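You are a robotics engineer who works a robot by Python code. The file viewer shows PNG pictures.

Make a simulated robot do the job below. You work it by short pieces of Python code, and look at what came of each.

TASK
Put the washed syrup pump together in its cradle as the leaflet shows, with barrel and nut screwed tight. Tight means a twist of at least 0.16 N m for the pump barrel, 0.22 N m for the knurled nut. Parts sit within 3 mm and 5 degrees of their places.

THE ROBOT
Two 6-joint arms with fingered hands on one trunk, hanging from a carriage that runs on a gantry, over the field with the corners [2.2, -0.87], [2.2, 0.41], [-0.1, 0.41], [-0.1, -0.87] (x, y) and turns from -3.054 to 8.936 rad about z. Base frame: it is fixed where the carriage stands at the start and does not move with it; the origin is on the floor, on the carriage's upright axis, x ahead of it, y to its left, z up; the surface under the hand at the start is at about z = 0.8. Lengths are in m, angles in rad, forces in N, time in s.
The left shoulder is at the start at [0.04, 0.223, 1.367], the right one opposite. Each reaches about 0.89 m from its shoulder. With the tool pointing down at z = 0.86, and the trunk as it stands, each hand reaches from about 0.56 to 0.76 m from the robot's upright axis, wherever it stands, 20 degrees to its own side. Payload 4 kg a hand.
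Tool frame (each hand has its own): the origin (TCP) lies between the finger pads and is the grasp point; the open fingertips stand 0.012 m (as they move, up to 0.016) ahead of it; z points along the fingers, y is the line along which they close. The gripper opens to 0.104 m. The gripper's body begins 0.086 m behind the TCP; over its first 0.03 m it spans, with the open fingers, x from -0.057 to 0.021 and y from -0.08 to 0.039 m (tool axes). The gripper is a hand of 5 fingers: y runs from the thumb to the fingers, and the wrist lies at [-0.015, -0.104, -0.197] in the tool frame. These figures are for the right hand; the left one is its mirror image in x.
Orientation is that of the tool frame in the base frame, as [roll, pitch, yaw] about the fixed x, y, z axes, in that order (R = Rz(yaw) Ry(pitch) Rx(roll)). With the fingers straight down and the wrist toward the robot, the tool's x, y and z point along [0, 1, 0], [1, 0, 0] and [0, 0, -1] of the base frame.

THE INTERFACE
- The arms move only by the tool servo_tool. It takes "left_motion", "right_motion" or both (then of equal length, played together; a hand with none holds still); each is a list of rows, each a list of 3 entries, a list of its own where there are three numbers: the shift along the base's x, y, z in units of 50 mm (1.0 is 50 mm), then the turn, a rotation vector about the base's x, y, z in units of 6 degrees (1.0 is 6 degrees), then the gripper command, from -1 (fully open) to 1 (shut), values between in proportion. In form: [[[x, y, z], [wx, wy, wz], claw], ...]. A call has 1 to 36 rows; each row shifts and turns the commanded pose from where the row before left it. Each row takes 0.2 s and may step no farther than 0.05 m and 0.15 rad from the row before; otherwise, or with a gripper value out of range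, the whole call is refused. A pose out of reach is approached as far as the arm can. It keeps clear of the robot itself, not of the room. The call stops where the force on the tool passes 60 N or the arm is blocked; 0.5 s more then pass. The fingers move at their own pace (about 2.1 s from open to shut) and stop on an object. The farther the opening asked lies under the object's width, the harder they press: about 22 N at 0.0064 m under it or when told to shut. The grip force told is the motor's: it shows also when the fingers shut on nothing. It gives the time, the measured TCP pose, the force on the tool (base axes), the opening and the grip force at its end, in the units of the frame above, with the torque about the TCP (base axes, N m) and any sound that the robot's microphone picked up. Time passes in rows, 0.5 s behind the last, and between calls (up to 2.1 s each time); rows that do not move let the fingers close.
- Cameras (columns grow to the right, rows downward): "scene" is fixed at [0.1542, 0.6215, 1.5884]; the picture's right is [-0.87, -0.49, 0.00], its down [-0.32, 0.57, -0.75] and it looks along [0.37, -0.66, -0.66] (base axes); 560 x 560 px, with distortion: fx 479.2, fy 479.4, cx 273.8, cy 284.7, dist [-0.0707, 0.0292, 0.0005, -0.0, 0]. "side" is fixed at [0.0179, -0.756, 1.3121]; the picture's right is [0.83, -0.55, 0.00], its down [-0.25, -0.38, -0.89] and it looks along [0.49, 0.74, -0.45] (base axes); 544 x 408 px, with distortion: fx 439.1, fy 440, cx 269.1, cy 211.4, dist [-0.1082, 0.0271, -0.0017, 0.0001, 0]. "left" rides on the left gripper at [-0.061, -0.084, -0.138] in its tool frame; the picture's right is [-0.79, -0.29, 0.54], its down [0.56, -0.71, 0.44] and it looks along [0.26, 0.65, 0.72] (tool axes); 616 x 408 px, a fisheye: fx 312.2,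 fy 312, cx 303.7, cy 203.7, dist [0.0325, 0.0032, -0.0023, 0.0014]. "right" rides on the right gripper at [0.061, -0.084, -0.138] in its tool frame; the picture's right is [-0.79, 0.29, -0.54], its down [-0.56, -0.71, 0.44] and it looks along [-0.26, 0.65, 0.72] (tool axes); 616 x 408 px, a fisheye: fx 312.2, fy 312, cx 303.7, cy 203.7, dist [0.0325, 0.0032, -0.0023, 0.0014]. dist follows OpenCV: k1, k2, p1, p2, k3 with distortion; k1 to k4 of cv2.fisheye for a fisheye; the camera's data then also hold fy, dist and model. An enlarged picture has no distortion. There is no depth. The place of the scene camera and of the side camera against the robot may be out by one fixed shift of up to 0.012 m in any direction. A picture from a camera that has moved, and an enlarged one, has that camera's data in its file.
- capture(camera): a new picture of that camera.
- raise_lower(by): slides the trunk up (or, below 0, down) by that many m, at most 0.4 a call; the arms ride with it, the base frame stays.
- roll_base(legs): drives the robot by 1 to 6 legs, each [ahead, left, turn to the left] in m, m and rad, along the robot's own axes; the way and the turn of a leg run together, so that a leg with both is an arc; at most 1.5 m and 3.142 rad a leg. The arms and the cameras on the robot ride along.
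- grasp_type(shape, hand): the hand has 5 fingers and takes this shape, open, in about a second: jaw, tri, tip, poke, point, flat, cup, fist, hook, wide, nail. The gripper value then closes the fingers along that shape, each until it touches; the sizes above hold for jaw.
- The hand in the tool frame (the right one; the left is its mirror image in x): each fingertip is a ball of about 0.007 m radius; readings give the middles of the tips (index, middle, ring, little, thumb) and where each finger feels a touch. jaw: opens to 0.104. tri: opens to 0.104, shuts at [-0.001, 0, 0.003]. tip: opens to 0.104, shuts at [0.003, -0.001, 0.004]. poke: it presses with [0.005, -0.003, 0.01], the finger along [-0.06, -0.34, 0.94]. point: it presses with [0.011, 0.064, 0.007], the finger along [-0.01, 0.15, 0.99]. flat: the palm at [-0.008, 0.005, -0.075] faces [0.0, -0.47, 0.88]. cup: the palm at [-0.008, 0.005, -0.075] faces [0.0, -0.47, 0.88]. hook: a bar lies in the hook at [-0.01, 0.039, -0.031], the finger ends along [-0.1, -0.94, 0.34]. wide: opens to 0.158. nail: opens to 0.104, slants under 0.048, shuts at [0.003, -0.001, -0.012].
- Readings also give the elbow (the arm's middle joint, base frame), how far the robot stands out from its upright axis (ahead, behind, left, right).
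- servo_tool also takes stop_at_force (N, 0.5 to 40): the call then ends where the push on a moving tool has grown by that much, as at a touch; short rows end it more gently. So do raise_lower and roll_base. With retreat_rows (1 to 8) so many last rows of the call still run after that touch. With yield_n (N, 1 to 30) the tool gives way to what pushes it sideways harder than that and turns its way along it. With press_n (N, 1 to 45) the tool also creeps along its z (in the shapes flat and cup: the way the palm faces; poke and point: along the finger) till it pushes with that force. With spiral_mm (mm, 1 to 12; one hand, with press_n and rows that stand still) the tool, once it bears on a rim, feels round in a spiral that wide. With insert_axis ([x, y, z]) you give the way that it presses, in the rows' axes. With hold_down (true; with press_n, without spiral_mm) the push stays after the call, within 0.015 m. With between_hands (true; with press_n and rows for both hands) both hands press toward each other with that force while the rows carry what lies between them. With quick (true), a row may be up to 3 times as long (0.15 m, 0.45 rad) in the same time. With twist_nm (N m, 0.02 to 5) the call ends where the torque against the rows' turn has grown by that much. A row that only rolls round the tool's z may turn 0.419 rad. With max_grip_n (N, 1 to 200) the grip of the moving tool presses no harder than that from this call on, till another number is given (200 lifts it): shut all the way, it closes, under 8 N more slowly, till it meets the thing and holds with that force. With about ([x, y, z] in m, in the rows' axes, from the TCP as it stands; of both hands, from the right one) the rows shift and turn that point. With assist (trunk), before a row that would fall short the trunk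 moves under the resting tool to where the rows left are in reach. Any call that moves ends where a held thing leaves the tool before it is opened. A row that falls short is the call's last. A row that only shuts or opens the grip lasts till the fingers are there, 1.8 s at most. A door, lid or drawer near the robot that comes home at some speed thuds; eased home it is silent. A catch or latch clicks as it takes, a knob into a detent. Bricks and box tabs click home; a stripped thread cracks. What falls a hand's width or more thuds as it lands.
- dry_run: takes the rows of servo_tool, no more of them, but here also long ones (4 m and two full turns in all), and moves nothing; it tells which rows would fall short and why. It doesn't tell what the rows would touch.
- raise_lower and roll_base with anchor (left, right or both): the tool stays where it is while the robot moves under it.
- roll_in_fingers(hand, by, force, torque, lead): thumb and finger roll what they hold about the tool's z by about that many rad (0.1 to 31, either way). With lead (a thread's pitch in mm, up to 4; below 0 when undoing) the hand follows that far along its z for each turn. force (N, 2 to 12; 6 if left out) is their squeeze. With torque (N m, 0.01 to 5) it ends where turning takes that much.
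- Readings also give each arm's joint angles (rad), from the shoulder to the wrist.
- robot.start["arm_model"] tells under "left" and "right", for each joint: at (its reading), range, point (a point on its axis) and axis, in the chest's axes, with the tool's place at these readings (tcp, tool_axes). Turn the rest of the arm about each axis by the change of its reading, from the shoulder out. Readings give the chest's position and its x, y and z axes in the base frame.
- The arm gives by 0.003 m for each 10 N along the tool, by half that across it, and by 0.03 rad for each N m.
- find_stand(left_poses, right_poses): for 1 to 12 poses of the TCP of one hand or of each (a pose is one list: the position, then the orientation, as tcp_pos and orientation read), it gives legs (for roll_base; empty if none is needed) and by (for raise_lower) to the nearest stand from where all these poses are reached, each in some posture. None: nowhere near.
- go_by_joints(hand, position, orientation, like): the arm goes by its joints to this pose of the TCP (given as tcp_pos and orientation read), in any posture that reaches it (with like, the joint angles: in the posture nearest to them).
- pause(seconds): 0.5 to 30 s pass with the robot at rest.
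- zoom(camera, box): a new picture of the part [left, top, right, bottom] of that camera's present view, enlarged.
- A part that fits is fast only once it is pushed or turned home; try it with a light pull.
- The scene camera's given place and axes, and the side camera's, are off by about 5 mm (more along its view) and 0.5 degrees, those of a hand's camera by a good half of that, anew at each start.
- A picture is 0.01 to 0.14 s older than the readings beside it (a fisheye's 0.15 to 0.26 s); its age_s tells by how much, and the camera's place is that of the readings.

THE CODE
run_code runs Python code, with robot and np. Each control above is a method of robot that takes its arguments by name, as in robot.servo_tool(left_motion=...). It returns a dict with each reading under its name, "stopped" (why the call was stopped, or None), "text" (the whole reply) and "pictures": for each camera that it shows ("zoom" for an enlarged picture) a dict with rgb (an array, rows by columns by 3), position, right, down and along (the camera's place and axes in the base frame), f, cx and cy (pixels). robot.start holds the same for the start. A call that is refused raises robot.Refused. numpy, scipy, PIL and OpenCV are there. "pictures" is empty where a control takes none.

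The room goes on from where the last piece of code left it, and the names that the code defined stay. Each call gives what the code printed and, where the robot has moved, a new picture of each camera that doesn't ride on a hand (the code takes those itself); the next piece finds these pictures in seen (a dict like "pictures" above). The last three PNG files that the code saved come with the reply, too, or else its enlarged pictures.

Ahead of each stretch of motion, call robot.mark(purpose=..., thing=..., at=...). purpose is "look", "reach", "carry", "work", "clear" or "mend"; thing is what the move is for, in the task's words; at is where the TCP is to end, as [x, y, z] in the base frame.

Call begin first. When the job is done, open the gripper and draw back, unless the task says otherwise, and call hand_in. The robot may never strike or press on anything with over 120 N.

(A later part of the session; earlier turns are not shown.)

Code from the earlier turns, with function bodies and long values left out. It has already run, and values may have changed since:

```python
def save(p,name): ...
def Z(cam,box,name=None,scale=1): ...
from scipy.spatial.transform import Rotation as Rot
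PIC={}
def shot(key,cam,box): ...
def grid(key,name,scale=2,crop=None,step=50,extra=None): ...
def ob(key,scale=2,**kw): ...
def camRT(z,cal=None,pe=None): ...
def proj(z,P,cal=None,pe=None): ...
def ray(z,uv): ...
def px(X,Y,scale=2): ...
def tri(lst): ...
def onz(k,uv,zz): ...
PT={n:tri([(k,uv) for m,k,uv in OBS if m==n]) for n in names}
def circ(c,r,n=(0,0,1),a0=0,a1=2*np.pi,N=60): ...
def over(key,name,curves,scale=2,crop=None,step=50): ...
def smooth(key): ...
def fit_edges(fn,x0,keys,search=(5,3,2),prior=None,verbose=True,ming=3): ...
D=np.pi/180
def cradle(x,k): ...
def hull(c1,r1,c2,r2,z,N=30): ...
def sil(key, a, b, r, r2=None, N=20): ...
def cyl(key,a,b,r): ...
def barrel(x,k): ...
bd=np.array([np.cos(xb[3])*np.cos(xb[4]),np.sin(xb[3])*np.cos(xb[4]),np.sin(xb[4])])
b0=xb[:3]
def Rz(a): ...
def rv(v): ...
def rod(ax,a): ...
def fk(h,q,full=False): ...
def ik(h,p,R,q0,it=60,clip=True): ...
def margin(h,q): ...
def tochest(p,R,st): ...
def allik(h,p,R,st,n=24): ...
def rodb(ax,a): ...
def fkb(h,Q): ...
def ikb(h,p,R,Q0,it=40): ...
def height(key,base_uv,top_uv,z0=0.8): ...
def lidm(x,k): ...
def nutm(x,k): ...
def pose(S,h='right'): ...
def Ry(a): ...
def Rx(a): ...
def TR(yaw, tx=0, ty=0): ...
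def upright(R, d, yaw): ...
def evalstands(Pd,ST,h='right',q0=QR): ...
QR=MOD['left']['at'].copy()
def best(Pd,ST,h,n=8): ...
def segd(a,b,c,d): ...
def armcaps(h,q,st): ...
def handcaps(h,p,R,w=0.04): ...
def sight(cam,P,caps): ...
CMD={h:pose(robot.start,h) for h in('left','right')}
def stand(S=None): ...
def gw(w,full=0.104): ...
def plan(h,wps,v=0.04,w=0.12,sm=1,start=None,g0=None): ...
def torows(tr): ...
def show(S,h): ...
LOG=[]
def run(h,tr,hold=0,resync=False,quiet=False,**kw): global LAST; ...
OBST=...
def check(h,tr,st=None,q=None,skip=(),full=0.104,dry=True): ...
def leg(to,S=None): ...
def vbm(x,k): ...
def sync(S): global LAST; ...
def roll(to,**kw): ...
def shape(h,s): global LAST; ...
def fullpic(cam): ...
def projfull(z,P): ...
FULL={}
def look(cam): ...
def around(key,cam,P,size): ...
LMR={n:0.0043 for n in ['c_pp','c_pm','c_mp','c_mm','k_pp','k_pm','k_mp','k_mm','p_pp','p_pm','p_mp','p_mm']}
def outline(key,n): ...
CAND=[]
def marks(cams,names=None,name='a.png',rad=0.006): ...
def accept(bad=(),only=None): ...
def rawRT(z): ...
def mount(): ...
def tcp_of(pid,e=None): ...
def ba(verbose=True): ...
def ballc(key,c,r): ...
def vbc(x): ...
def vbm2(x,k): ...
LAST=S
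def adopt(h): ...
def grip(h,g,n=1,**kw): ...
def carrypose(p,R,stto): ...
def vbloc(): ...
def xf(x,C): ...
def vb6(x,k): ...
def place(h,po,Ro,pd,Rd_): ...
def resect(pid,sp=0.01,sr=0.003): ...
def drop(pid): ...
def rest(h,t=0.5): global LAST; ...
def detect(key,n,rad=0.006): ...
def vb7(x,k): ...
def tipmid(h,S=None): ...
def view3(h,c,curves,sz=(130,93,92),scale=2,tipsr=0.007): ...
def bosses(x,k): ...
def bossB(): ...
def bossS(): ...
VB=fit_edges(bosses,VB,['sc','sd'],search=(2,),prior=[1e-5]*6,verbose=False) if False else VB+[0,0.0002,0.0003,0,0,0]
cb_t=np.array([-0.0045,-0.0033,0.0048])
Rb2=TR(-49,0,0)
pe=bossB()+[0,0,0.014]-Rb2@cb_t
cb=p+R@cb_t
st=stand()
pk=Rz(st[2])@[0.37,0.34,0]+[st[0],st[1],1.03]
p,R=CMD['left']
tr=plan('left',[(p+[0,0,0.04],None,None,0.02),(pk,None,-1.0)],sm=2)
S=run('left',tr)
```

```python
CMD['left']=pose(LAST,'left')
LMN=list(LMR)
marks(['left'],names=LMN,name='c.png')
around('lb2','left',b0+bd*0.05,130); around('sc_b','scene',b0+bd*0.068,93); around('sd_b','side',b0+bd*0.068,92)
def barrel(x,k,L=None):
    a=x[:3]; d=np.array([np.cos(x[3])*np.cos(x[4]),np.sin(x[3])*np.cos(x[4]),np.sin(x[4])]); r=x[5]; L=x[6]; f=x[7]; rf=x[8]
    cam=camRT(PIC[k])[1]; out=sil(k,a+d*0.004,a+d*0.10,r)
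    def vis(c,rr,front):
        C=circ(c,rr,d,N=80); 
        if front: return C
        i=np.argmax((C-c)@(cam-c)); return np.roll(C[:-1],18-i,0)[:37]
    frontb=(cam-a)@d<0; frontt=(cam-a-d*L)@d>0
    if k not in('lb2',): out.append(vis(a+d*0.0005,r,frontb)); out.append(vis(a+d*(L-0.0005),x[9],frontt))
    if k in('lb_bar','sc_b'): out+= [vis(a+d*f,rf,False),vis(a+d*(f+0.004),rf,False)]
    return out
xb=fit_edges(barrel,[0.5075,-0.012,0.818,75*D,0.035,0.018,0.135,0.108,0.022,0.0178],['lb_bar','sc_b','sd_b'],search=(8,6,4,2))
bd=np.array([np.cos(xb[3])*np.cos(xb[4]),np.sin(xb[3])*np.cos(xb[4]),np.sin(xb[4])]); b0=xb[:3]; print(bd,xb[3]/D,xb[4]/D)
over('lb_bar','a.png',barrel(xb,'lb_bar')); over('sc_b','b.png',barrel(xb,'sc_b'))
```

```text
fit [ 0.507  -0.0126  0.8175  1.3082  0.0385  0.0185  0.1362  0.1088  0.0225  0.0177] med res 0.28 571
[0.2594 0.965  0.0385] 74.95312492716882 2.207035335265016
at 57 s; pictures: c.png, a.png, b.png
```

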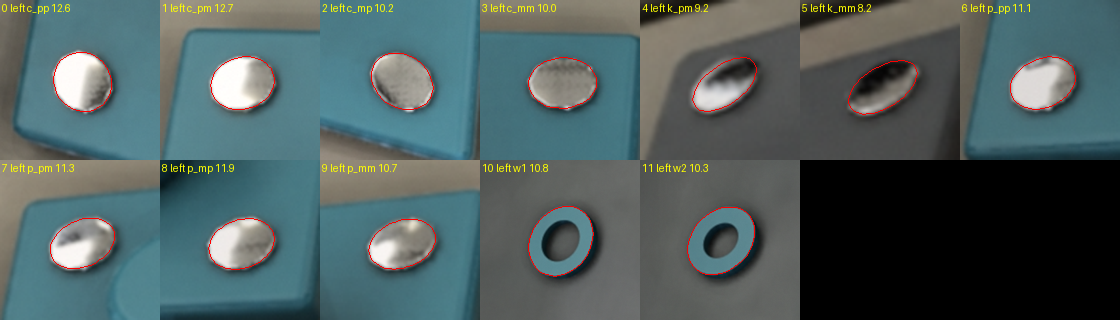

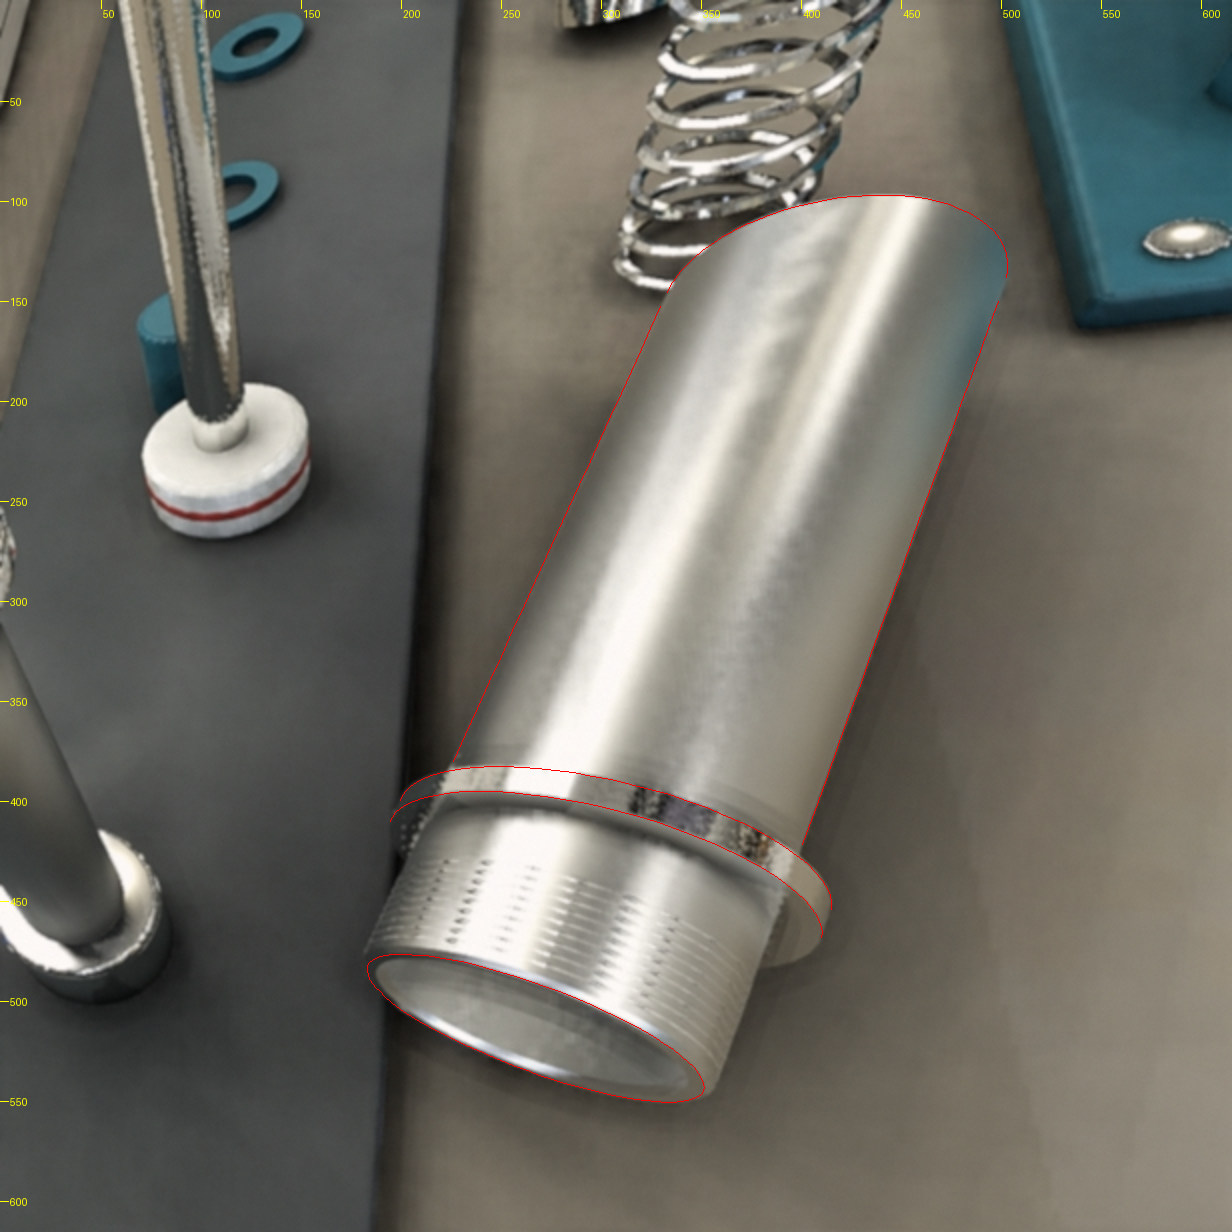

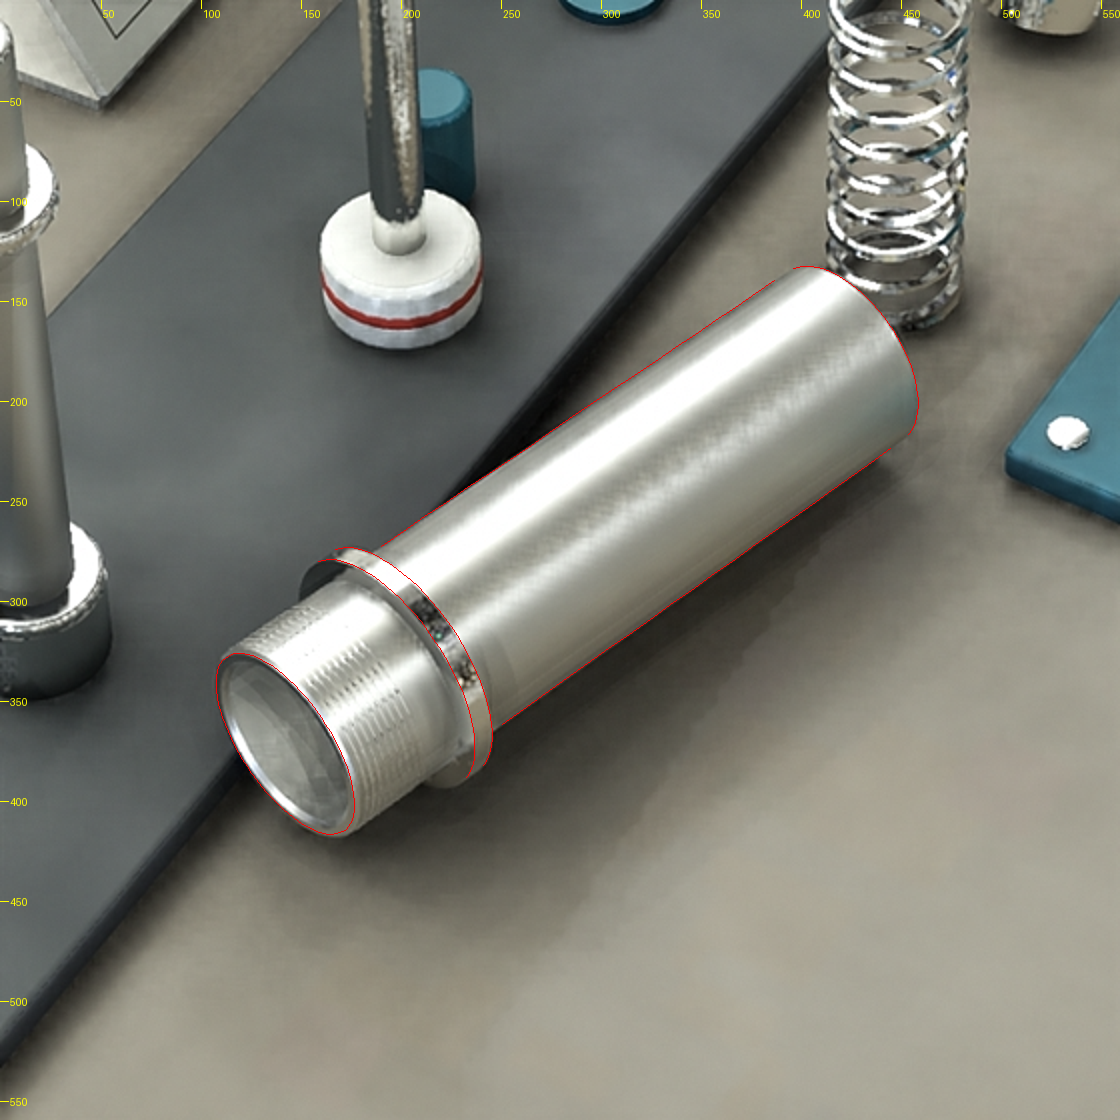

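```python
accept(); ba()
xb=fit_edges(barrel,xb,['lb_bar','sc_b','sd_b'],search=(3,2)); bd=np.array([np.cos(xb[3])*np.cos(xb[4]),np.sin(xb[3])*np.cos(xb[4]),np.sin(xb[4])]); b0=xb[:3]
VB=fit_edges(bosses,VB,['sc','sd'],search=(3,2),prior=[.01,.01,.01,.003,.003,.03]); print(bossB(),bossS())
OBST['barrel']=(b0,b0+bd*0.125,0.021)
def bargrasp(al,s,roll_=0):
    R=rv(bd*roll_*D)@TR(xb[3]/D-90,0,-al+xb[4]/D); return b0+bd*s-R@np.array([0,0,0.004]),R
def barup(al,s,yaw,zb,roll_=0):
    p,R=bargrasp(al,s,roll_); R2=upright(R,-bd,yaw); Q=R2@R.T
    return np.r_[bossB()[:2],zb]+Q@(p-b0),R2
ST=[(x,y,th*D,z) for x in(-0.1,-0.05,0,0.05) for y in (0.15,0.2,0.25,0.3,0.35) for th in (0,10,20,30) for z in (1.317,1.367,1.417)]
for al in (0,20,40):
    Pd={'bar':bargrasp(al,0.075)}
    for yw in (30,0,-30,-60): Pd['u%d'%yw]=barup(al,0.075,yw,0.845)
    Pd.update(scr0=([0.4316,-0.064,0.96],TR(10)),scr1=([0.4316,-0.064,0.96],TR(90)),ris=([0.601,0.11,0.94],TR(10)),ris2=([0.4316,-0.124,0.96],TR(10)))
    print('alpha',al); best(Pd,ST,'right',4)
    for yw in (30,0,-30,-60):
        p,R=Pd['u%d'%yw]; cp=handcaps('right',p,R,0.037); cp=cp+[('wr',p+R@[-0.015,-0.071,-0.153],p+R@[-0.015,-0.12,-0.22],0.05)]
        print('  ',yw,[sight(c,np.r_[bossB()[:2],z],cp) for c in('side','scene') for z in (0.845,0.975)])
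```

```text
rms 0.6 shift c_pp mm [-0.1   0.05  0.08] cradle [ 0.4312 -0.0898  0.8081]
  scene [-0.0018  0.0062  0.007  -0.0075  0.0005 -0.0078]
  side [-0.0027 -0.0011  0.0062 -0.0048  0.0047  0.0023]
  right [ 0.0024  0.0006 -0.0026  0.0039 -0.0056  0.0017]
  left [-0.0037  0.0015  0.0014  0.002   0.0013  0.0002]
  left9 tcp [ 0.4    -0.1061  0.8444] -read [-0.3 -0.5 -1.1] -cmd [-0.1  0.2 -0.6] [ 0.2   0.09 -0.14]
  left13 tcp [0.6494 0.1365 0.8502] -read [ 1.1 -1.1  0.3] -cmd [ 0.3 -0.8  1.3] [0.26 0.13 0.22]
  left18 tcp [ 0.4673 -0.017   1.0058] -read [-0.8 -0.3  1.2] -cmd [-0.8 -0.3  1.2] [-0.03  0.02  0.08]
fit [ 0.5069 -0.0126  0.8176  1.3082  0.039   0.0185  0.1362  0.1089  0.0225  0.0177] med res 0.28 577
fit [ 0.4315 -0.0633  0.8282 -0.0008 -0.0049  0.0134] med res 0.25 380
[ 0.4315 -0.0633  0.8402] [ 0.4323 -0.1233  0.8402]
alpha 0
['bar', 'u30', 'u0', 'u-30', 'u-60', 'scr0', 'scr1', 'ris', 'ris2']
[-0.1   0.15  0.17  1.37] [0.19 0.31 0.29 0.3  0.35 0.5  0.21 0.19 0.49]
[-0.05  0.15  0.17  1.42] [0.18 0.19 0.2  0.49 0.28 0.46 0.31 0.16 0.46]
[-0.05  0.15  0.17  1.37] [0.14 0.51 0.14 0.35 0.3  0.34 0.26 0.13 0.34]
[-0.05  0.2   0.17  1.37] [0.24 0.39 0.03 0.3  0.38 0.33 0.35 0.24 0.36]
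   30 [(np.float64(0.02), 'flange'), (np.float64(0.045), 'ix1'), (np.float64(0.034), 'lit'), (np.float64(0.045), 'ix1')]
   0 [(np.float64(-0.013), 'flange'), (np.float64(0.045), 'ix1'), (np.float64(0.034), 'lit'), (np.float64(0.045), 'ix1')]
   -30 [(np.float64(-0.011), 'palm2'), (np.float64(0.045), 'ix1'), (np.float64(0.028), 'th1'), (np.float64(0.045), 'ix1')]
   -60 [(np.float64(0.01), 'lit'), (np.float64(0.045), 'ix1'), (np.float64(0.026), 'th1'), (np.float64(0.045), 'ix1')]
alpha 20
['bar', 'u30', 'u0', 'u-30', 'u-60', 'scr0', 'scr1', 'ris', 'ris2']
[-0.05  0.3   0.    1.32] [0.17 0.48 0.47 0.27 0.3  0.42 0.07 0.26 0.51]
[-0.1   0.15  0.17  1.32] [0.1  0.65 0.29 0.28 0.3  0.41 0.14 0.18 0.39]
[-0.1   0.3   0.    1.32] [0.2  0.21 0.5  0.36 0.31 0.54 0.03 0.28 0.66]
[-0.05  0.35  0.    1.32] [0.27 0.25 0.54 0.14 0.13 0.49 0.07 0.37 0.48]
   30 [(np.float64(0.014), 'wr'), (np.float64(0.002), 'cam'), (np.float64(0.047), 'th1'), (np.float64(0.043), 'ix0')]
   0 [(np.float64(-0.019), 'wr'), (np.float64(0.033), 'cam'), (np.float64(0.038), 'th1'), (np.float64(0.043), 'ix0')]
   -30 [(np.float64(-0.008), 'palm2'), (np.float64(0.03), 'palm1'), (np.float64(0.028), 'th1'), (np.float64(0.043), 'ix0')]
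   -60 [(np.float64(0.021), 'lit'), (np.float64(0.034), 'ix0'), (np.float64(0.026), 'th1'), (np.float64(0.043), 'ix0')]
alpha 40
['bar', 'u30', 'u0', 'u-30', 'u-60', 'scr0', 'scr1', 'ris', 'ris2']
[-0.1   0.15  0.35  1.37] [0.23 0.47 0.41 0.51 0.41 0.36 0.55 0.38 0.38]
[-0.1   0.3   0.17  1.37] [0.31 0.5  0.26 0.41 0.65 0.56 0.3  0.48 0.46]
[-0.1   0.25  0.17  1.37] [0.23 0.59 0.35 0.57 0.56 0.51 0.29 0.38 0.57]
[0.   0.35 0.   1.42] [0.23 0.47 0.39 0.35 0.42 0.55 0.26 0.37 0.63]
   30 [(np.float64(0.034), 'wr'), (np.float64(-0.002), 'wr'), (np.float64(0.047), 'th1'), (np.float64(0.032), 'th0')]
   0 [(np.float64(0.023), 'lit'), (np.float64(-0.01), 'wr'), (np.float64(0.038), 'th1'), (np.float64(0.032), 'th0')]
   -30 [(np.float64(0.015), 'lit'), (np.float64(0.002), 'palm1'), (np.float64(0.028), 'th1'), (np.float64(0.032), 'th0')]
   -60 [(np.float64(0.034), 'lit'), (np.float64(0.012), 'ix0'), (np.float64(0.026), 'th1'), (np.float64(0.03), 'th0')]
at 57 s; pictures: none, as the robot has not moved
```

```python
STR=(-0.08,0.28,10*D,1.367)
AL=30; SG=0.074
pg,Rg=bargrasp(AL,SG,0); print(pg,Rg)
Pd={'bar':(pg,Rg),'pre':(pg-Rg[:,2]*0.06+[-0.02,0,0.12],Rg)}
for yw in (30,0,-30,-60): Pd['u%d'%yw]=barup(AL,SG,yw,0.845)
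Pd.update(scr0=([0.4316,-0.064,0.96],TR(10)),scr1=([0.4316,-0.064,0.96],TR(90)),ris=([0.601,0.11,0.94],TR(10)),ris2=([0.4316,-0.124,0.96],TR(10)))
E=best(Pd,[STR],'right',1); print({k:E[k][2][0].round(2).tolist() for k in E})
qa=np.array(LAST['right_joint angles']); qb=E['pre'][2][0]
for f in np.linspace(0,1,7):
    q=qa+(qb-qa)*f; p,R=fk('right',q); print(round(f,2),Rz(STR[2])@p+[STR[0],STR[1],STR[3]],[ (n,np.round(b,2).tolist()) for n,a,b,r in armcaps('right',q,STR) if n in('upper','wr5')])
print(leg(STR))
```

```text
[0.5266 0.0606 0.8241] [[ 0.2297  0.9657 -0.1209]
 [ 0.8545 -0.2596 -0.4499]
 [-0.4659  0.     -0.8849]]
['bar', 'pre', 'u30', 'u0', 'u-30', 'u-60', 'scr0', 'scr1', 'ris', 'ris2']
[-0.08  0.28  0.17  1.37] [ 0.29  0.16  0.49  0.27 -1.    0.34  0.47  0.35  0.44  0.38]
{'bar': [0.37, -0.11, 0.0, 0.98, -0.89, -1.05, 0.64], 'pre': [0.4, -0.24, 0.0, 1.49, -0.88, -1.44, 0.22], 'u30': [0.12, 0.83, 0.0, 1.11, 2.04, -1.23, -0.4], 'u0': [-0.35, 0.99, 0.0, 1.6, 2.27, -0.38, -0.2], 'u-30': [-0.48, 0.75, 0.0, 1.56, -1.42, -0.12, 3.0], 'u-60': [-0.38, 0.29, 0.0, 1.72, -0.92, -0.66, 2.66], 'scr0': [-0.19, 0.77, 0.0, 2.04, 0.55, -1.11, 0.36], 'scr1': [0.23, 0.79, 0.0, 1.59, 1.42, -1.66, -1.27], 'ris': [0.5, 0.03, 0.0, 1.35, 0.04, -1.21, -0.01], 'ris2': [-0.34, 1.06, 0.0, 1.96, 0.71, -0.83, 0.46]}
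0.0 [0.4217 0.0206 1.0452] [('upper', [0.19, -0.21, 1.45]), ('wr5', [0.32, -0.01, 1.24])]
0.17 [ 0.4946 -0.0855  1.1036] [('upper', [0.1, -0.26, 1.38]), ('wr5', [0.33, -0.08, 1.25])]
0.33 [ 0.51   -0.1849  1.1208] [('upper', [0.04, -0.26, 1.27]), ('wr5', [0.33, -0.12, 1.23])]
0.5 [ 0.4972 -0.2333  1.0843] [('upper', [0.03, -0.2, 1.15]), ('wr5', [0.33, -0.12, 1.18])]
0.67 [ 0.4895 -0.2002  1.0198] [('upper', [0.06, -0.1, 1.07]), ('wr5', [0.36, -0.06, 1.14])]
0.83 [ 0.5002 -0.084   0.9764] [('upper', [0.1, 0.04, 1.04]), ('wr5', [0.4, 0.05, 1.13])]
1.0 [0.5139 0.0876 0.9972] [('upper', [0.14, 0.18, 1.07]), ('wr5', [0.43, 0.19, 1.18])]
[-0.13340284124318247, 0.516898633735107, 0.436532925199433]
at 57 s; pictures: none, as the robot has not moved
```

```python
HELD=[]   # capsules in the tool frame
_hc=handcaps
def handcaps(h,p,R,w=0.04):
    L=_hc(h,p,R,w); m=np.array([1,1,1]) if h=='right' else np.array([-1,1,1])
    L.append(('brk',p+R@(np.array([0.02,-0.08,-0.15])*m),p+R@(np.array([0.06,-0.092,-0.148])*m),0.012))
    return L+[('held%d'%i,p+R@np.array(a),p+R@np.array(b),r) for i,(a,b,r) in enumerate(HELD)]
OBST['vb']=([0.4315,-0.0633,0.82],[0.4323,-0.1233,0.82],0.02)
def go(h,tr,tol=0.004,**kw):
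    # run only if the dry run agrees
    for i in range(0,1):
        t=robot.dry_run(**{h+'_motion':torows(tr[:37])})['text']
        if 'every row is in reach' not in t: print('NOT RUN:',t); return None
    return run(h,tr,**kw)
robot.mark(purpose='reach',thing='pump barrel',at=pg.tolist())
S=roll(STR)
S=shape('right','tri')
pu,Ru=barup(AL,SG,-62,0.852)
q=check('right',plan('right',[(pg-Rg[:,2]*0.05,Rg,gw(0.06)),(pg,None,None)],start=Pd['pre'],g0=-1),st=stand(),q=qb,skip=('barrel',))
HELD[:]=[(Rg.T@(b0+bd*0.01-pg),Rg.T@(b0+bd*0.126-pg),0.02)]
tr=plan('right',[(pg+[-0.004,0.004,0.03],None,None,0.015),(pg+[-0.03,0.0,0.10],rv(Rot.from_matrix(Ru@Rg.T).as_rotvec()*0.2)@Rg,None),(pu+[0,0.01,0.025],Ru,None),(pu,None,None,0.015)],start=(pg,Rg),g0=gw(0.037),sm=2)
q2=check('right',tr,st=stand(),q=q,skip=('barrel',))
HELD.clear()
for yw in (-80,-100,-120):
    check('right',plan('right',[(*barup(AL,SG,yw,0.838),None)],start=(pu,Ru),g0=gw(0.037)),st=stand(),q=q2,skip=('barrel',))
```

```text
base [-0.0804, 0.2766, 0.179] [-0.0784, 0.2762, 1.3655] [[0.9849, 0.1731, 0.0], [-0.1731, 0.9849, 0.0001], [0.0, -0.0001, 1.0]] None [0.225  0.6634 1.0055] [0.4235 0.016  1.0447]
tri [[0.0101, 0.0577, 0.0022], [-0.0101, 0.059, 0.0039], [-0.0254, -0.0083, -0.0498], [-0.0424, -0.0115, -0.0553], [0.0003, -0.0596, 0.0019]] 0.1039
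rows 6 margin 0.15 sv 0.089 ikerr 0.0000 dq 0.12 q [ 0.36 -0.12  0.    1.   -0.9  -1.06  0.63] {'riser': (0.007, 'ix0', 4), 'piston': (0.032, 'md1', 6), 'spring': (0.057, 'lit', 6)}
rows 21 margin 0.26 sv 0.064 ikerr 0.0000 dq 0.21 q [-0.38  0.26  0.    1.76 -0.92 -0.72  2.63] {'riser': (0.015, 'palm1', 0), 'piston': (0.034, 'lit', 0), 'spring': (0.011, 'held0', 0), 'vb': (0.002, 'held0', 21), 'table': (-0.002, 'held0', 0)}
rows 4 margin 0.26 sv 0.064 ikerr 0.0000 dq 0.09 q [-0.25  0.09  0.    1.65 -1.11 -0.97  2.74] {'vb': (0.055, 'md1', 4)}
rows 7 margin 0.14 sv 0.064 ikerr 0.0000 dq 0.10 q [-0.08 -0.03  0.    1.49 -1.22 -1.29  2.86] {'vb': (0.056, 'lit', 7)}
rows 10 margin 0.00 sv 0.064 ikerr 0.0063 dq 0.10 q [ 0.13 -0.07  0.    1.26 -1.21 -1.62  3.  ] {'spring': (0.059, 'th1', 10), 'vb': (0.056, 'lit', 10)}
at 61 s; pictures: scene, side
```

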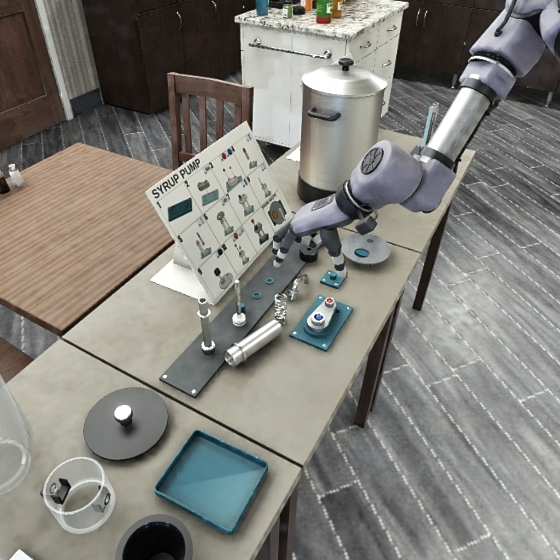

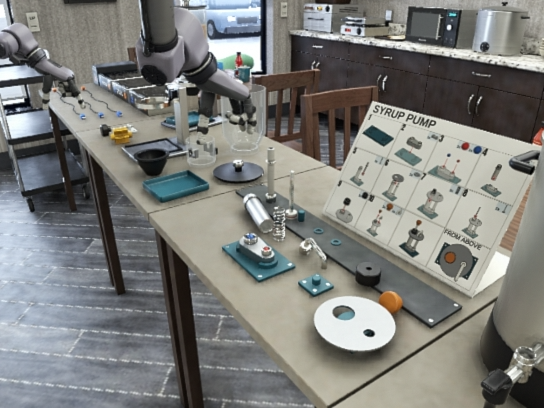

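```python
marks(['right'],names=LMN,name='a.png'); C1=list(CAND)
RO=-6
pg,Rg=bargrasp(AL,SG,RO)
ppre=pg+[-0.025,0.0,0.16]
pc,Rc=tochest(ppre,Rg,stand()); qb,e=ik('right',pc,Rc,qb); print(qb,e)
S=robot.go_by_joints(hand='right',position=ppre.tolist(),orientation=Rot.from_matrix(Rg).as_euler('xyz').tolist(),like=qb.tolist())
LAST=S; LOG.append(S); CMD['right']=(ppre,Rg); show(S,'right'); print(S['right_joint angles'],S['chest position'])
rest('right'); marks(['right'],names=LMN,name='b.png'); save(FULL['right'],'c.png')
```

```text
[ 0.2851 -0.2164  0.      1.589  -0.9147 -1.3309  0.2763] 1.435969052290359e-07
Traceback (most recent call last):
  File "code61", line 7, in <module>
    S=robot.go_by_joints(hand='right',position=ppre.tolist(),orientation=Rot.from_matrix(Rg).as_euler('xyz').tolist(),like=qb.tolist())
Refused: it found no way there; nothing moved
at 61 s; pictures: scene, side, a.png
```

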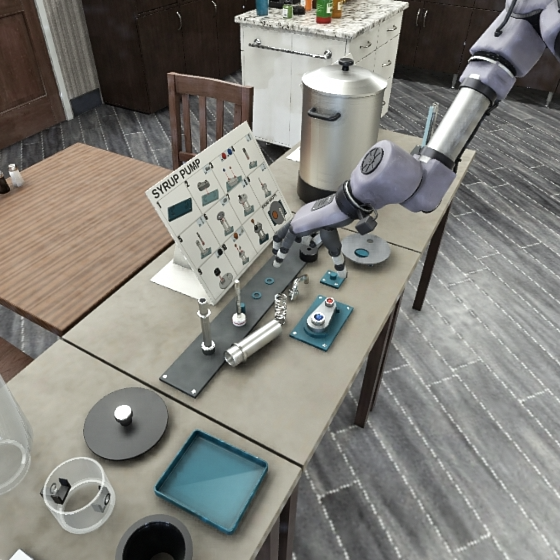

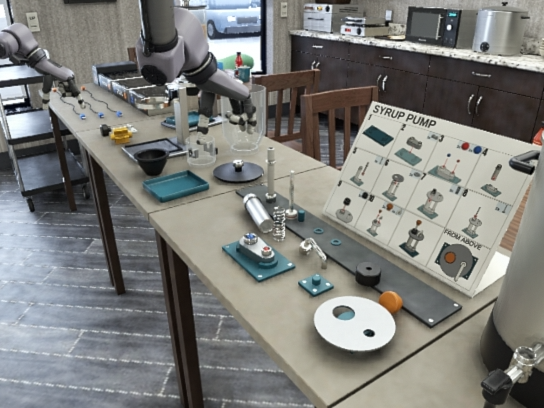

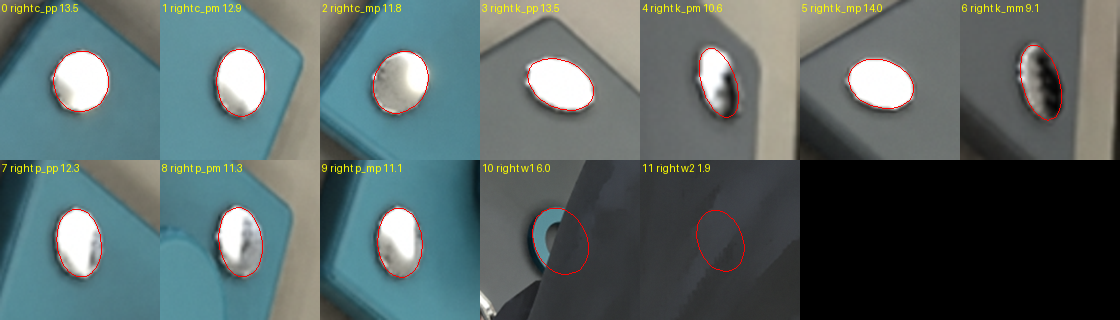

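```python
accept(bad=(10,11)); ba(); adopt('right')
st=stand(); qa=np.array(LAST['right_joint angles']); W=lambda p:p@Rz(st[2]).T+[st[0],st[1],st[3]]
cands=[]
for x in (0.40,0.45,0.5,0.55):
  for y in (0.06,0.02,-0.02,-0.06,-0.1):
    for z in (0.99,1.03,1.07):
      for yaw in (-15,0,15,30):
        for ty in (0,-15,-30):
            cands.append((x,y,z,yaw,ty))
PC=[tochest(c[:3],TR(c[3],0,c[4]),st) for c in cands]
Q,e,mg,sv=ikb('right',np.array([a for a,b in PC]),np.array([b for a,b in PC]),np.tile(QR,(len(PC),1)))
res=[]
for c,q,ee,m_ in zip(cands,Q,e,mg):
    if ee>3e-4 or m_<0.2 or q[1]>1.1: continue
    f=np.linspace(0,1,15)[:,None]; P=W(fkb('right',qa+(q-qa)*f)[0])
    dev=max(segd(P[0],P[-1],p,p) for p in P); sink=min(P[0,2],P[-1,2])-P[:,2].min(); L=np.linalg.norm(np.diff(P,axis=0),axis=1).sum()+np.linalg.norm(P[-1]-ppre)+0.1*Rot.from_matrix(TR(c[3],0,c[4])@Rg.T).magnitude()
    if dev<0.185 and sink<0.04: res.append((round(L,3),round(dev,3),round(sink,3),c,q.round(2).tolist()))
res.sort(); print(len(res)); [print(r) for r in res[:12]]
```

```text
rms 0.59 shift c_pp mm [-0.09  0.02  0.29] cradle [ 0.4311 -0.0898  0.8084]
  scene [-0.0019  0.0059  0.0073 -0.0077  0.0007 -0.0076]
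  side [-0.0032 -0.0012  0.0068 -0.0047  0.005   0.0023]
  right [ 0.0016  0.0008 -0.003   0.0044 -0.0043  0.0019]
  left [-0.0037  0.0014  0.0013  0.0021  0.0014  0.0004]
  left13 tcp [0.6494 0.1365 0.8502] -read [ 1.1 -1.1  0.3] -cmd [ 0.3 -0.9  1.3] [0.26 0.13 0.22]
  left18 tcp [ 0.4673 -0.017   1.0057] -read [-0.8 -0.3  1.1] -cmd [-0.8 -0.3  1.1] [-0.03  0.02  0.08]
  right19 tcp [0.4234 0.0168 1.0453] -read [0.1 0.5 0.5] -cmd [-0.1  0.8  0.6] [-0.02 -0.04 -0.03]
386
(np.float64(0.408), np.float64(0.069), np.float64(0.0), (0.4, -0.06, 0.99, 0, 0), [-0.33, 0.87, 0.0, 2.23, 0.41, -1.19, 0.73])
(np.float64(0.409), np.float64(0.055), np.float64(0.0), (0.4, -0.06, 0.99, 30, -15), [-0.38, 0.95, 0.0, 2.24, 0.48, -1.02, 0.2])
(np.float64(0.416), np.float64(0.088), np.float64(0.0), (0.4, -0.02, 0.99, 15, 0), [-0.24, 0.77, 0.0, 2.24, 0.53, -1.22, 0.39])
(np.float64(0.422), np.float64(0.08), np.float64(0.0), (0.4, -0.02, 0.99, 30, 0), [-0.28, 0.94, 0.0, 2.21, 0.79, -1.06, 0.19])
(np.float64(0.424), np.float64(0.043), np.float64(0.0), (0.45, -0.06, 1.07, 30, -15), [-0.09, 1.0, 0.0, 2.23, 0.69, -1.24, 0.14])
(np.float64(0.424), np.float64(0.07), np.float64(0.0), (0.4, -0.06, 1.03, -15, 0), [-0.19, 0.76, 0.0, 2.31, 0.29, -1.51, 0.88])
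(np.float64(0.426), np.float64(0.021), np.float64(0.0), (0.45, -0.1, 1.07, 30, -30), [-0.24, 1.05, 0.0, 2.25, 0.4, -1.15, 0.15])
(np.float64(0.426), np.float64(0.048), np.float64(0.0), (0.4, -0.1, 0.99, 15, -15), [-0.45, 1.04, 0.0, 2.2, 0.34, -1.04, 0.54])
(np.float64(0.428), np.float64(0.063), np.float64(0.0), (0.45, -0.06, 1.03, 15, 0), [-0.11, 0.96, 0.0, 2.13, 0.74, -1.17, 0.4])
(np.float64(0.431), np.float64(0.058), np.float64(0.0), (0.4, -0.1, 1.03, 0, -15), [-0.27, 0.91, 0.0, 2.28, 0.28, -1.4, 0.63])
(np.float64(0.432), np.float64(0.028), np.float64(0.0), (0.45, -0.1, 1.07, 15, -15), [-0.15, 1.09, 0.0, 2.2, 0.58, -1.24, 0.43])
(np.float64(0.432), np.float64(0.048), np.float64(0.0), (0.45, -0.1, 1.03, 0, 0), [-0.21, 1.07, 0.0, 2.11, 0.62, -1.13, 0.73])
at 61 s; pictures: none, as the robot has not moved
```

```python
def gj(h,p,R,q0):
    global LAST
    pc,Rc=tochest(p,R,stand()); q,e=ik(h,pc,Rc,q0)
    S=robot.go_by_joints(hand=h,position=list(map(float,p)),orientation=Rot.from_matrix(R).as_euler('xyz').tolist(),like=q.tolist())
    LAST=S; LOG.append(S); CMD[h]=(np.array(p,float),R); show(S,h); print(S[h+'_joint angles'],S['chest position']); return S
pi_=np.array([0.42,0.0,1.0]); Ri=TR(5,0,-5)
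pc,Rc=tochest(pi_,Ri,stand()); qi,e=ik('right',pc,Rc,QR); print(qi,e)
pa=pg+[-0.006,0.0,0.055]
tr=plan('right',[(pg+[-0.03,-0.005,0.12],Rg,gw(0.058)),(pa,None,None,0.025)],start=(pi_,Ri),g0=-1,sm=2); check('right',tr,st=stand(),q=qi)
S=gj('right',pi_,Ri,qi)
check('right',tr)
S=go('right',tr)
if S:
    rest('right'); marks(['right'],names=LMN,name='b.png'); save(FULL['right'],'c.png'); print(LAST['right_fingertips'])
```

```text
[-0.0309  0.3621  0.      2.2076  0.1595 -1.5328  0.2401] 3.2857118495193848e-06
rows 10 margin 0.22 sv 0.070 ikerr 0.0000 dq 0.23 q [ 0.28 -0.15  0.    1.24 -0.95 -1.11  0.57] {'riser': (0.026, 'palm1', 10), 'piston': (0.037, 'md1', 10), 'barrel': (0.033, 'ix1', 10)}
t=64.6 right p [0.4206 0.0002 0.9999] err mm [ 0.6  0.2 -0.1] deg [-0.1   0.03 -0.01] F [0.0, -0.9, -0.2] T [0.02, 0.01, 0.01] w 0.1039 ff 0.1 stopped None
[-0.023, 0.349, 0.0, 2.203, 0.152, -1.536, 0.225] [-0.0785, 0.2765, 1.3653]
rows 10 margin 0.22 sv 0.070 ikerr 0.0000 dq 0.23 q [ 0.28 -0.15  0.    1.25 -0.95 -1.11  0.57] {'riser': (0.026, 'palm1', 10), 'piston': (0.037, 'md1', 10), 'barrel': (0.033, 'ix1', 10)}
  dry: every row is in reach
right fingertips at the last pose, as now bent (base frame): [[0.579, 0.053, 0.878], [0.574, 0.035, 0.886], [0.508, 0.067, 0.939], [0.501, 0.057, 0.952], [0.463, 0.075, 0.871]]
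t=67.1 right p [0.52   0.0609 0.8793] err mm [-0.3  0.2  0.3] deg [-0.27  0.01  0.14] F [0.2, 0.9, 0.5] T [-0.02, 0.02, 0.01] w 0.0579 ff 0.1 stopped None
    ["right joints allow a turn about the tool's z of: [1.222, -2.443]"]
t=67.6 right p [0.5199 0.0609 0.8794] err mm [-0.4  0.2  0.4] deg [-0.05 -0.06  0.26] F [1.0, -0.4, 0.0] T [-0.06, 0.0, 0.03] w 0.0579 ff 0.1 stopped None
    ['right_mean force: [-0.33, 0.2, 0.52]']
[[0.0089, 0.0363, 0.0049], [-0.0099, 0.0362, 0.004], [-0.0267, -0.0074, -0.0552], [-0.0425, -0.0105, -0.0619], [0.0006, -0.037, 0.0033]]
at 68 s; pictures: scene, side, b.png, c.png
```

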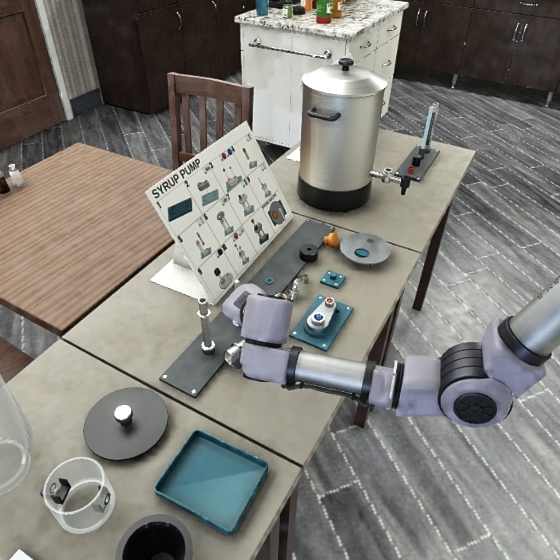

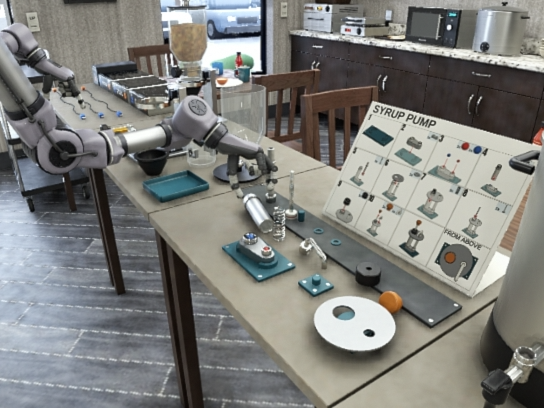

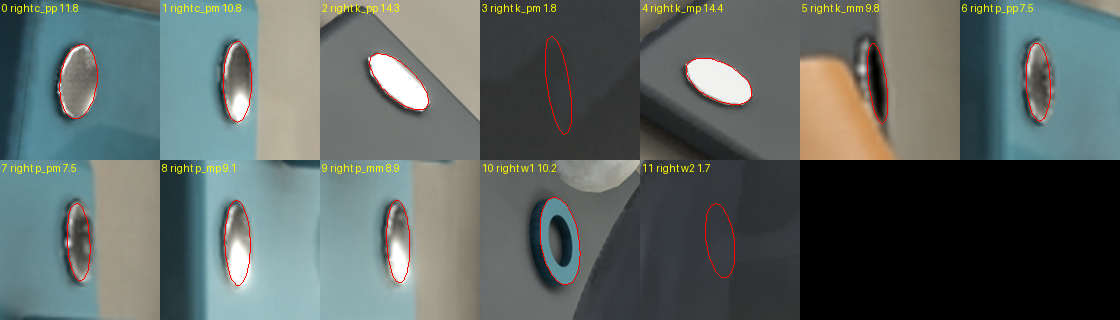

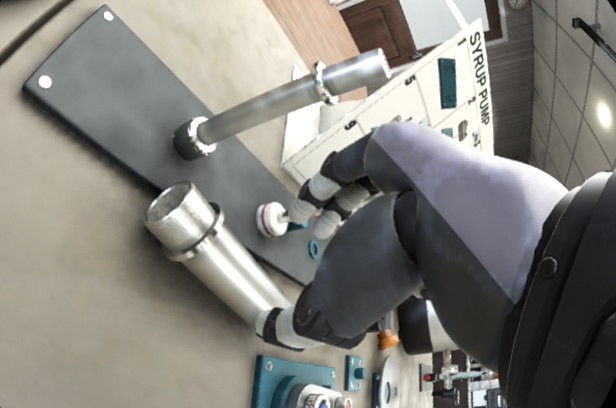

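```python
accept(only=(0,1,2,4,8,9,10)); ba(); adopt('right')
xb=fit_edges(barrel,xb,['lb_bar','sc_b','sd_b'],search=(3,2)); bd=np.array([np.cos(xb[3])*np.cos(xb[4]),np.sin(xb[3])*np.cos(xb[4]),np.sin(xb[4])]); b0=xb[:3]
def barc(k,a,d): return cyl(k,a,a+d*0.136,0.0185)+[circ(a+d*0.109,0.0225,d),circ(a+d*0.113,0.0225,d)]
tips=view3('right',b0+bd*0.08+[0,0,0.02],lambda k:barc(k,b0,bd),sz=(220,93,110),scale=1.6)
pg,Rg=bargrasp(AL,SG,RO); t=np.array(LAST['right_fingertips'])
tg=pg+t@Rg.T; print(tg, [(x-b0)@bd for x in tg[[0,1,4]]],[(x-b0)@(Rg[:,1]) for x in tg[[0,1,4]]],[(x-b0)@np.cross(bd,Rg[:,1]) for x in tg[[0,1,4]]])
```

```text
rms 0.61 shift c_pp mm [-0.09 -0.43  1.03] cradle [ 0.4309 -0.0902  0.8094]
  scene [-0.0021  0.005   0.0064 -0.0074  0.0011 -0.007 ]
  side [-0.0037 -0.0021  0.0052 -0.0048  0.0057  0.0027]
  right [ 0.0025  0.0006 -0.0045  0.0034 -0.0036  0.0021]
  left [-0.0042  0.0007  0.0005  0.0027  0.0017  0.0009]
  left18 tcp [ 0.4672 -0.0171  1.0057] -read [-0.9 -0.4  1.1] -cmd [-0.9 -0.4  1.1] [-0.04  0.02  0.08]
  right19 tcp [0.4239 0.017  1.0449] -read [0.6 0.7 0.1] -cmd [0.4 1.  0.2] [ 0.01 -0.05 -0.02]
  right20 tcp [0.5198 0.061  0.8796] -read [-0.1  0.1  0.2] -cmd [-0.4  0.3  0.6] [-0.15  0.    0.21]
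fit [ 0.5068 -0.013   0.8189  1.3073  0.0389  0.0185  0.1362  0.1088  0.0225  0.0177] med res 0.31 580
[[0.5633 0.0559 0.8206]
 [0.558  0.0406 0.8301]
 [0.5134 0.0659 0.8855]
 [0.5063 0.0566 0.8983]
 [0.4907 0.069  0.8182]] [np.float64(0.08125762609368149), np.float64(0.06542634850253404), np.float64(0.07486961524227063)] [np.float64(0.03630000000000001), np.float64(0.036199999999999975), np.float64(-0.03700000000000001)] [np.float64(0.005229422863406003), np.float64(-0.004949999999999914), np.float64(-0.00030621778264902785)]
at 68 s; pictures: a.png, b.png, c.png
```

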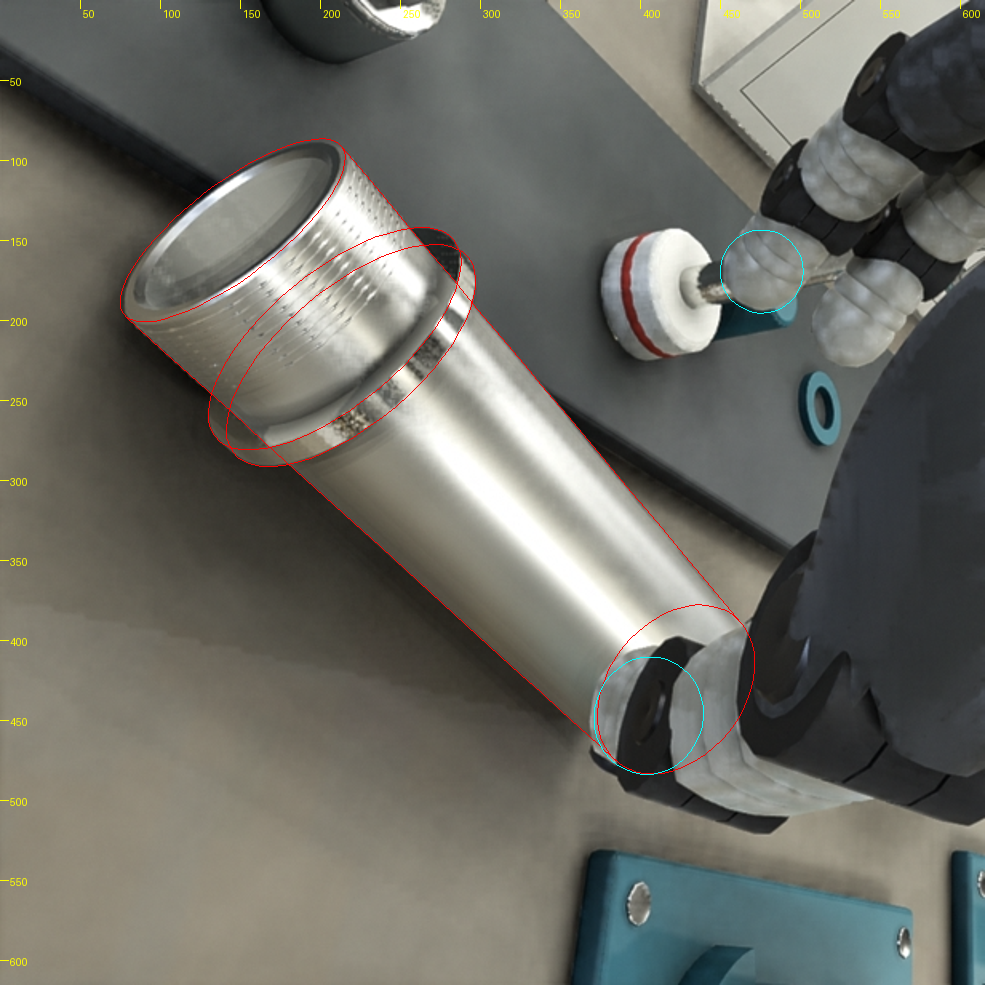

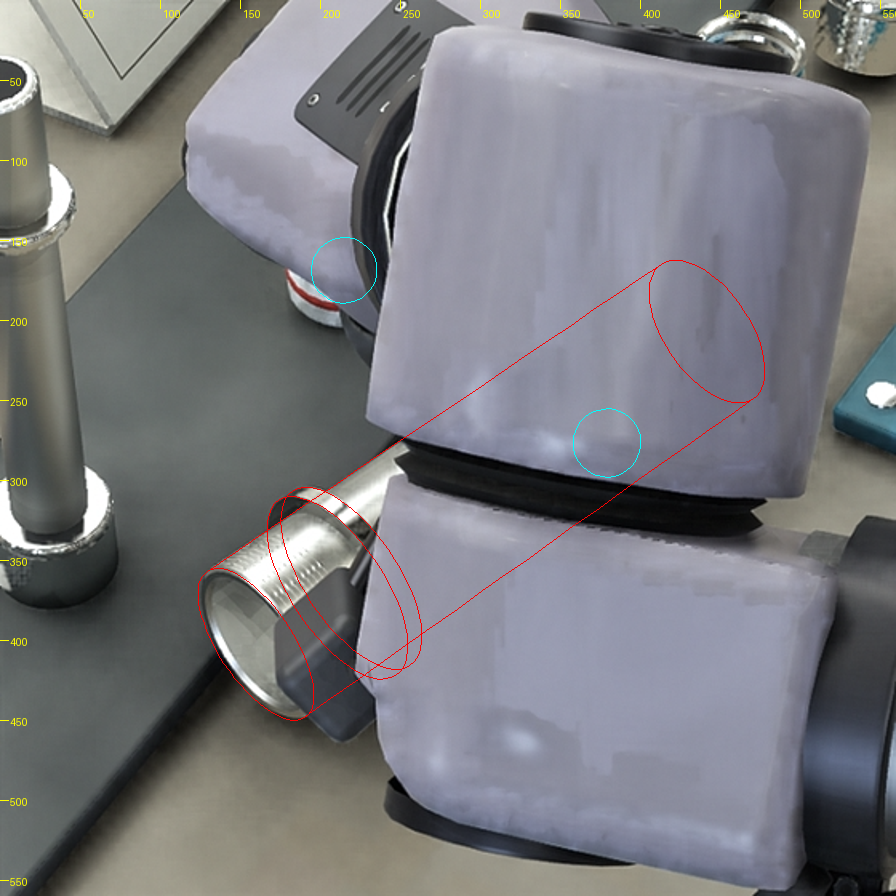

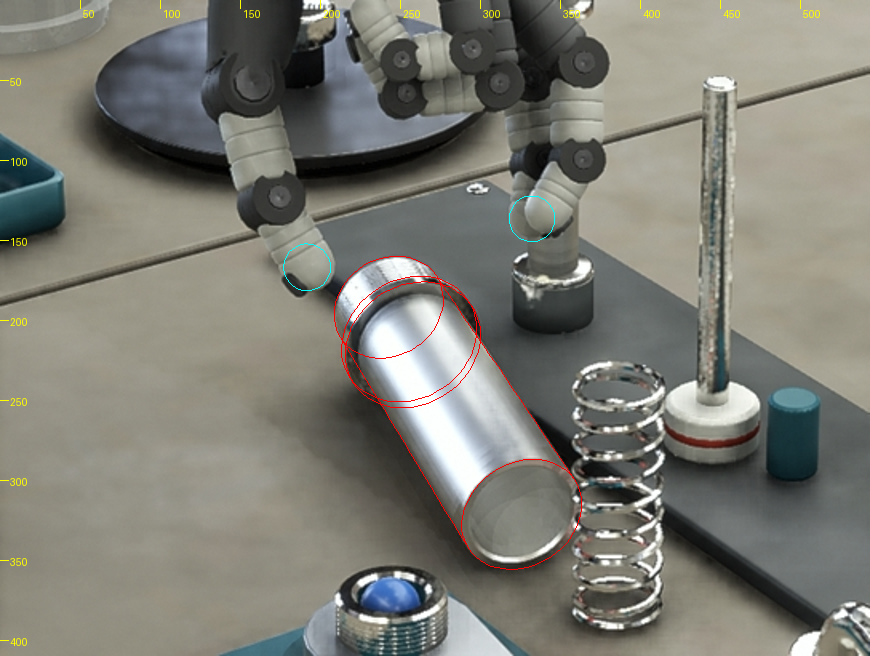

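```python
pg=pg+[0,0,-0.0012]
tr=plan('right',[(pg+[-0.001,0,0.025],Rg,None,0.015),(pg,None,None,0.01)],sm=1); check('right',tr,skip=('barrel',),dry=False)
S=go('right',tr)
if S and abs(S['right_force'][2])<3:
    S=grip('right',1.0,max_grip_n=200); print(S['right_fingertips'])
    look('right'); tips=view3('right',b0+bd*0.08,lambda k:barc(k,b0,bd),sz=(260,93,100),scale=1.5)
```

```text
rows 6 margin 0.25 sv 0.085 ikerr 0.0000 dq 0.06 q [ 0.31 -0.12  0.    1.01 -1.01 -0.99  0.75] {'riser': (0.021, 'palm1', 6), 'piston': (0.033, 'md1', 6), 'spring': (0.057, 'lit', 6)}
t=69.3 right p [0.526  0.059  0.8248] err mm [-0.2 -1.3  0.7] deg [ 0.09 -0.   -0.09] F [0.3, -0.4, 0.6] T [-0.02, -0.03, -0.01] w 0.0579 ff 0.2 stopped None
    ["right joints allow a turn about the tool's z of: [0.873, -2.094]"]
t=71.2 right p [0.5259 0.059  0.8248] err mm [-0.3 -1.3  0.7] deg [ 0.09 -0.   -0.09] F [0.6, -0.2, -0.1] T [-0.03, 0.03, 0.01] w 0.028 ff 22.3 stopped None
    ["right joints allow a turn about the tool's z of: [0.873, -2.094]", 'right_mean force: [0.33, 0.05, 0.06]', 'right_touch: [[0.0072, 0.0164, 0.0033], [-0.0093, 0.0166, 0.0054], -, -, [0.001, -0.0188, 0.0026]]']
[[0.0071, 0.0217, 0.0043], [-0.0101, 0.0216, 0.0042], [-0.0265, -0.0065, -0.061], [-0.0421, -0.0105, -0.0646], [0.0, -0.0244, 0.0031]]
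at 71 s; pictures: scene, side, a.png, b.png, c.png
```

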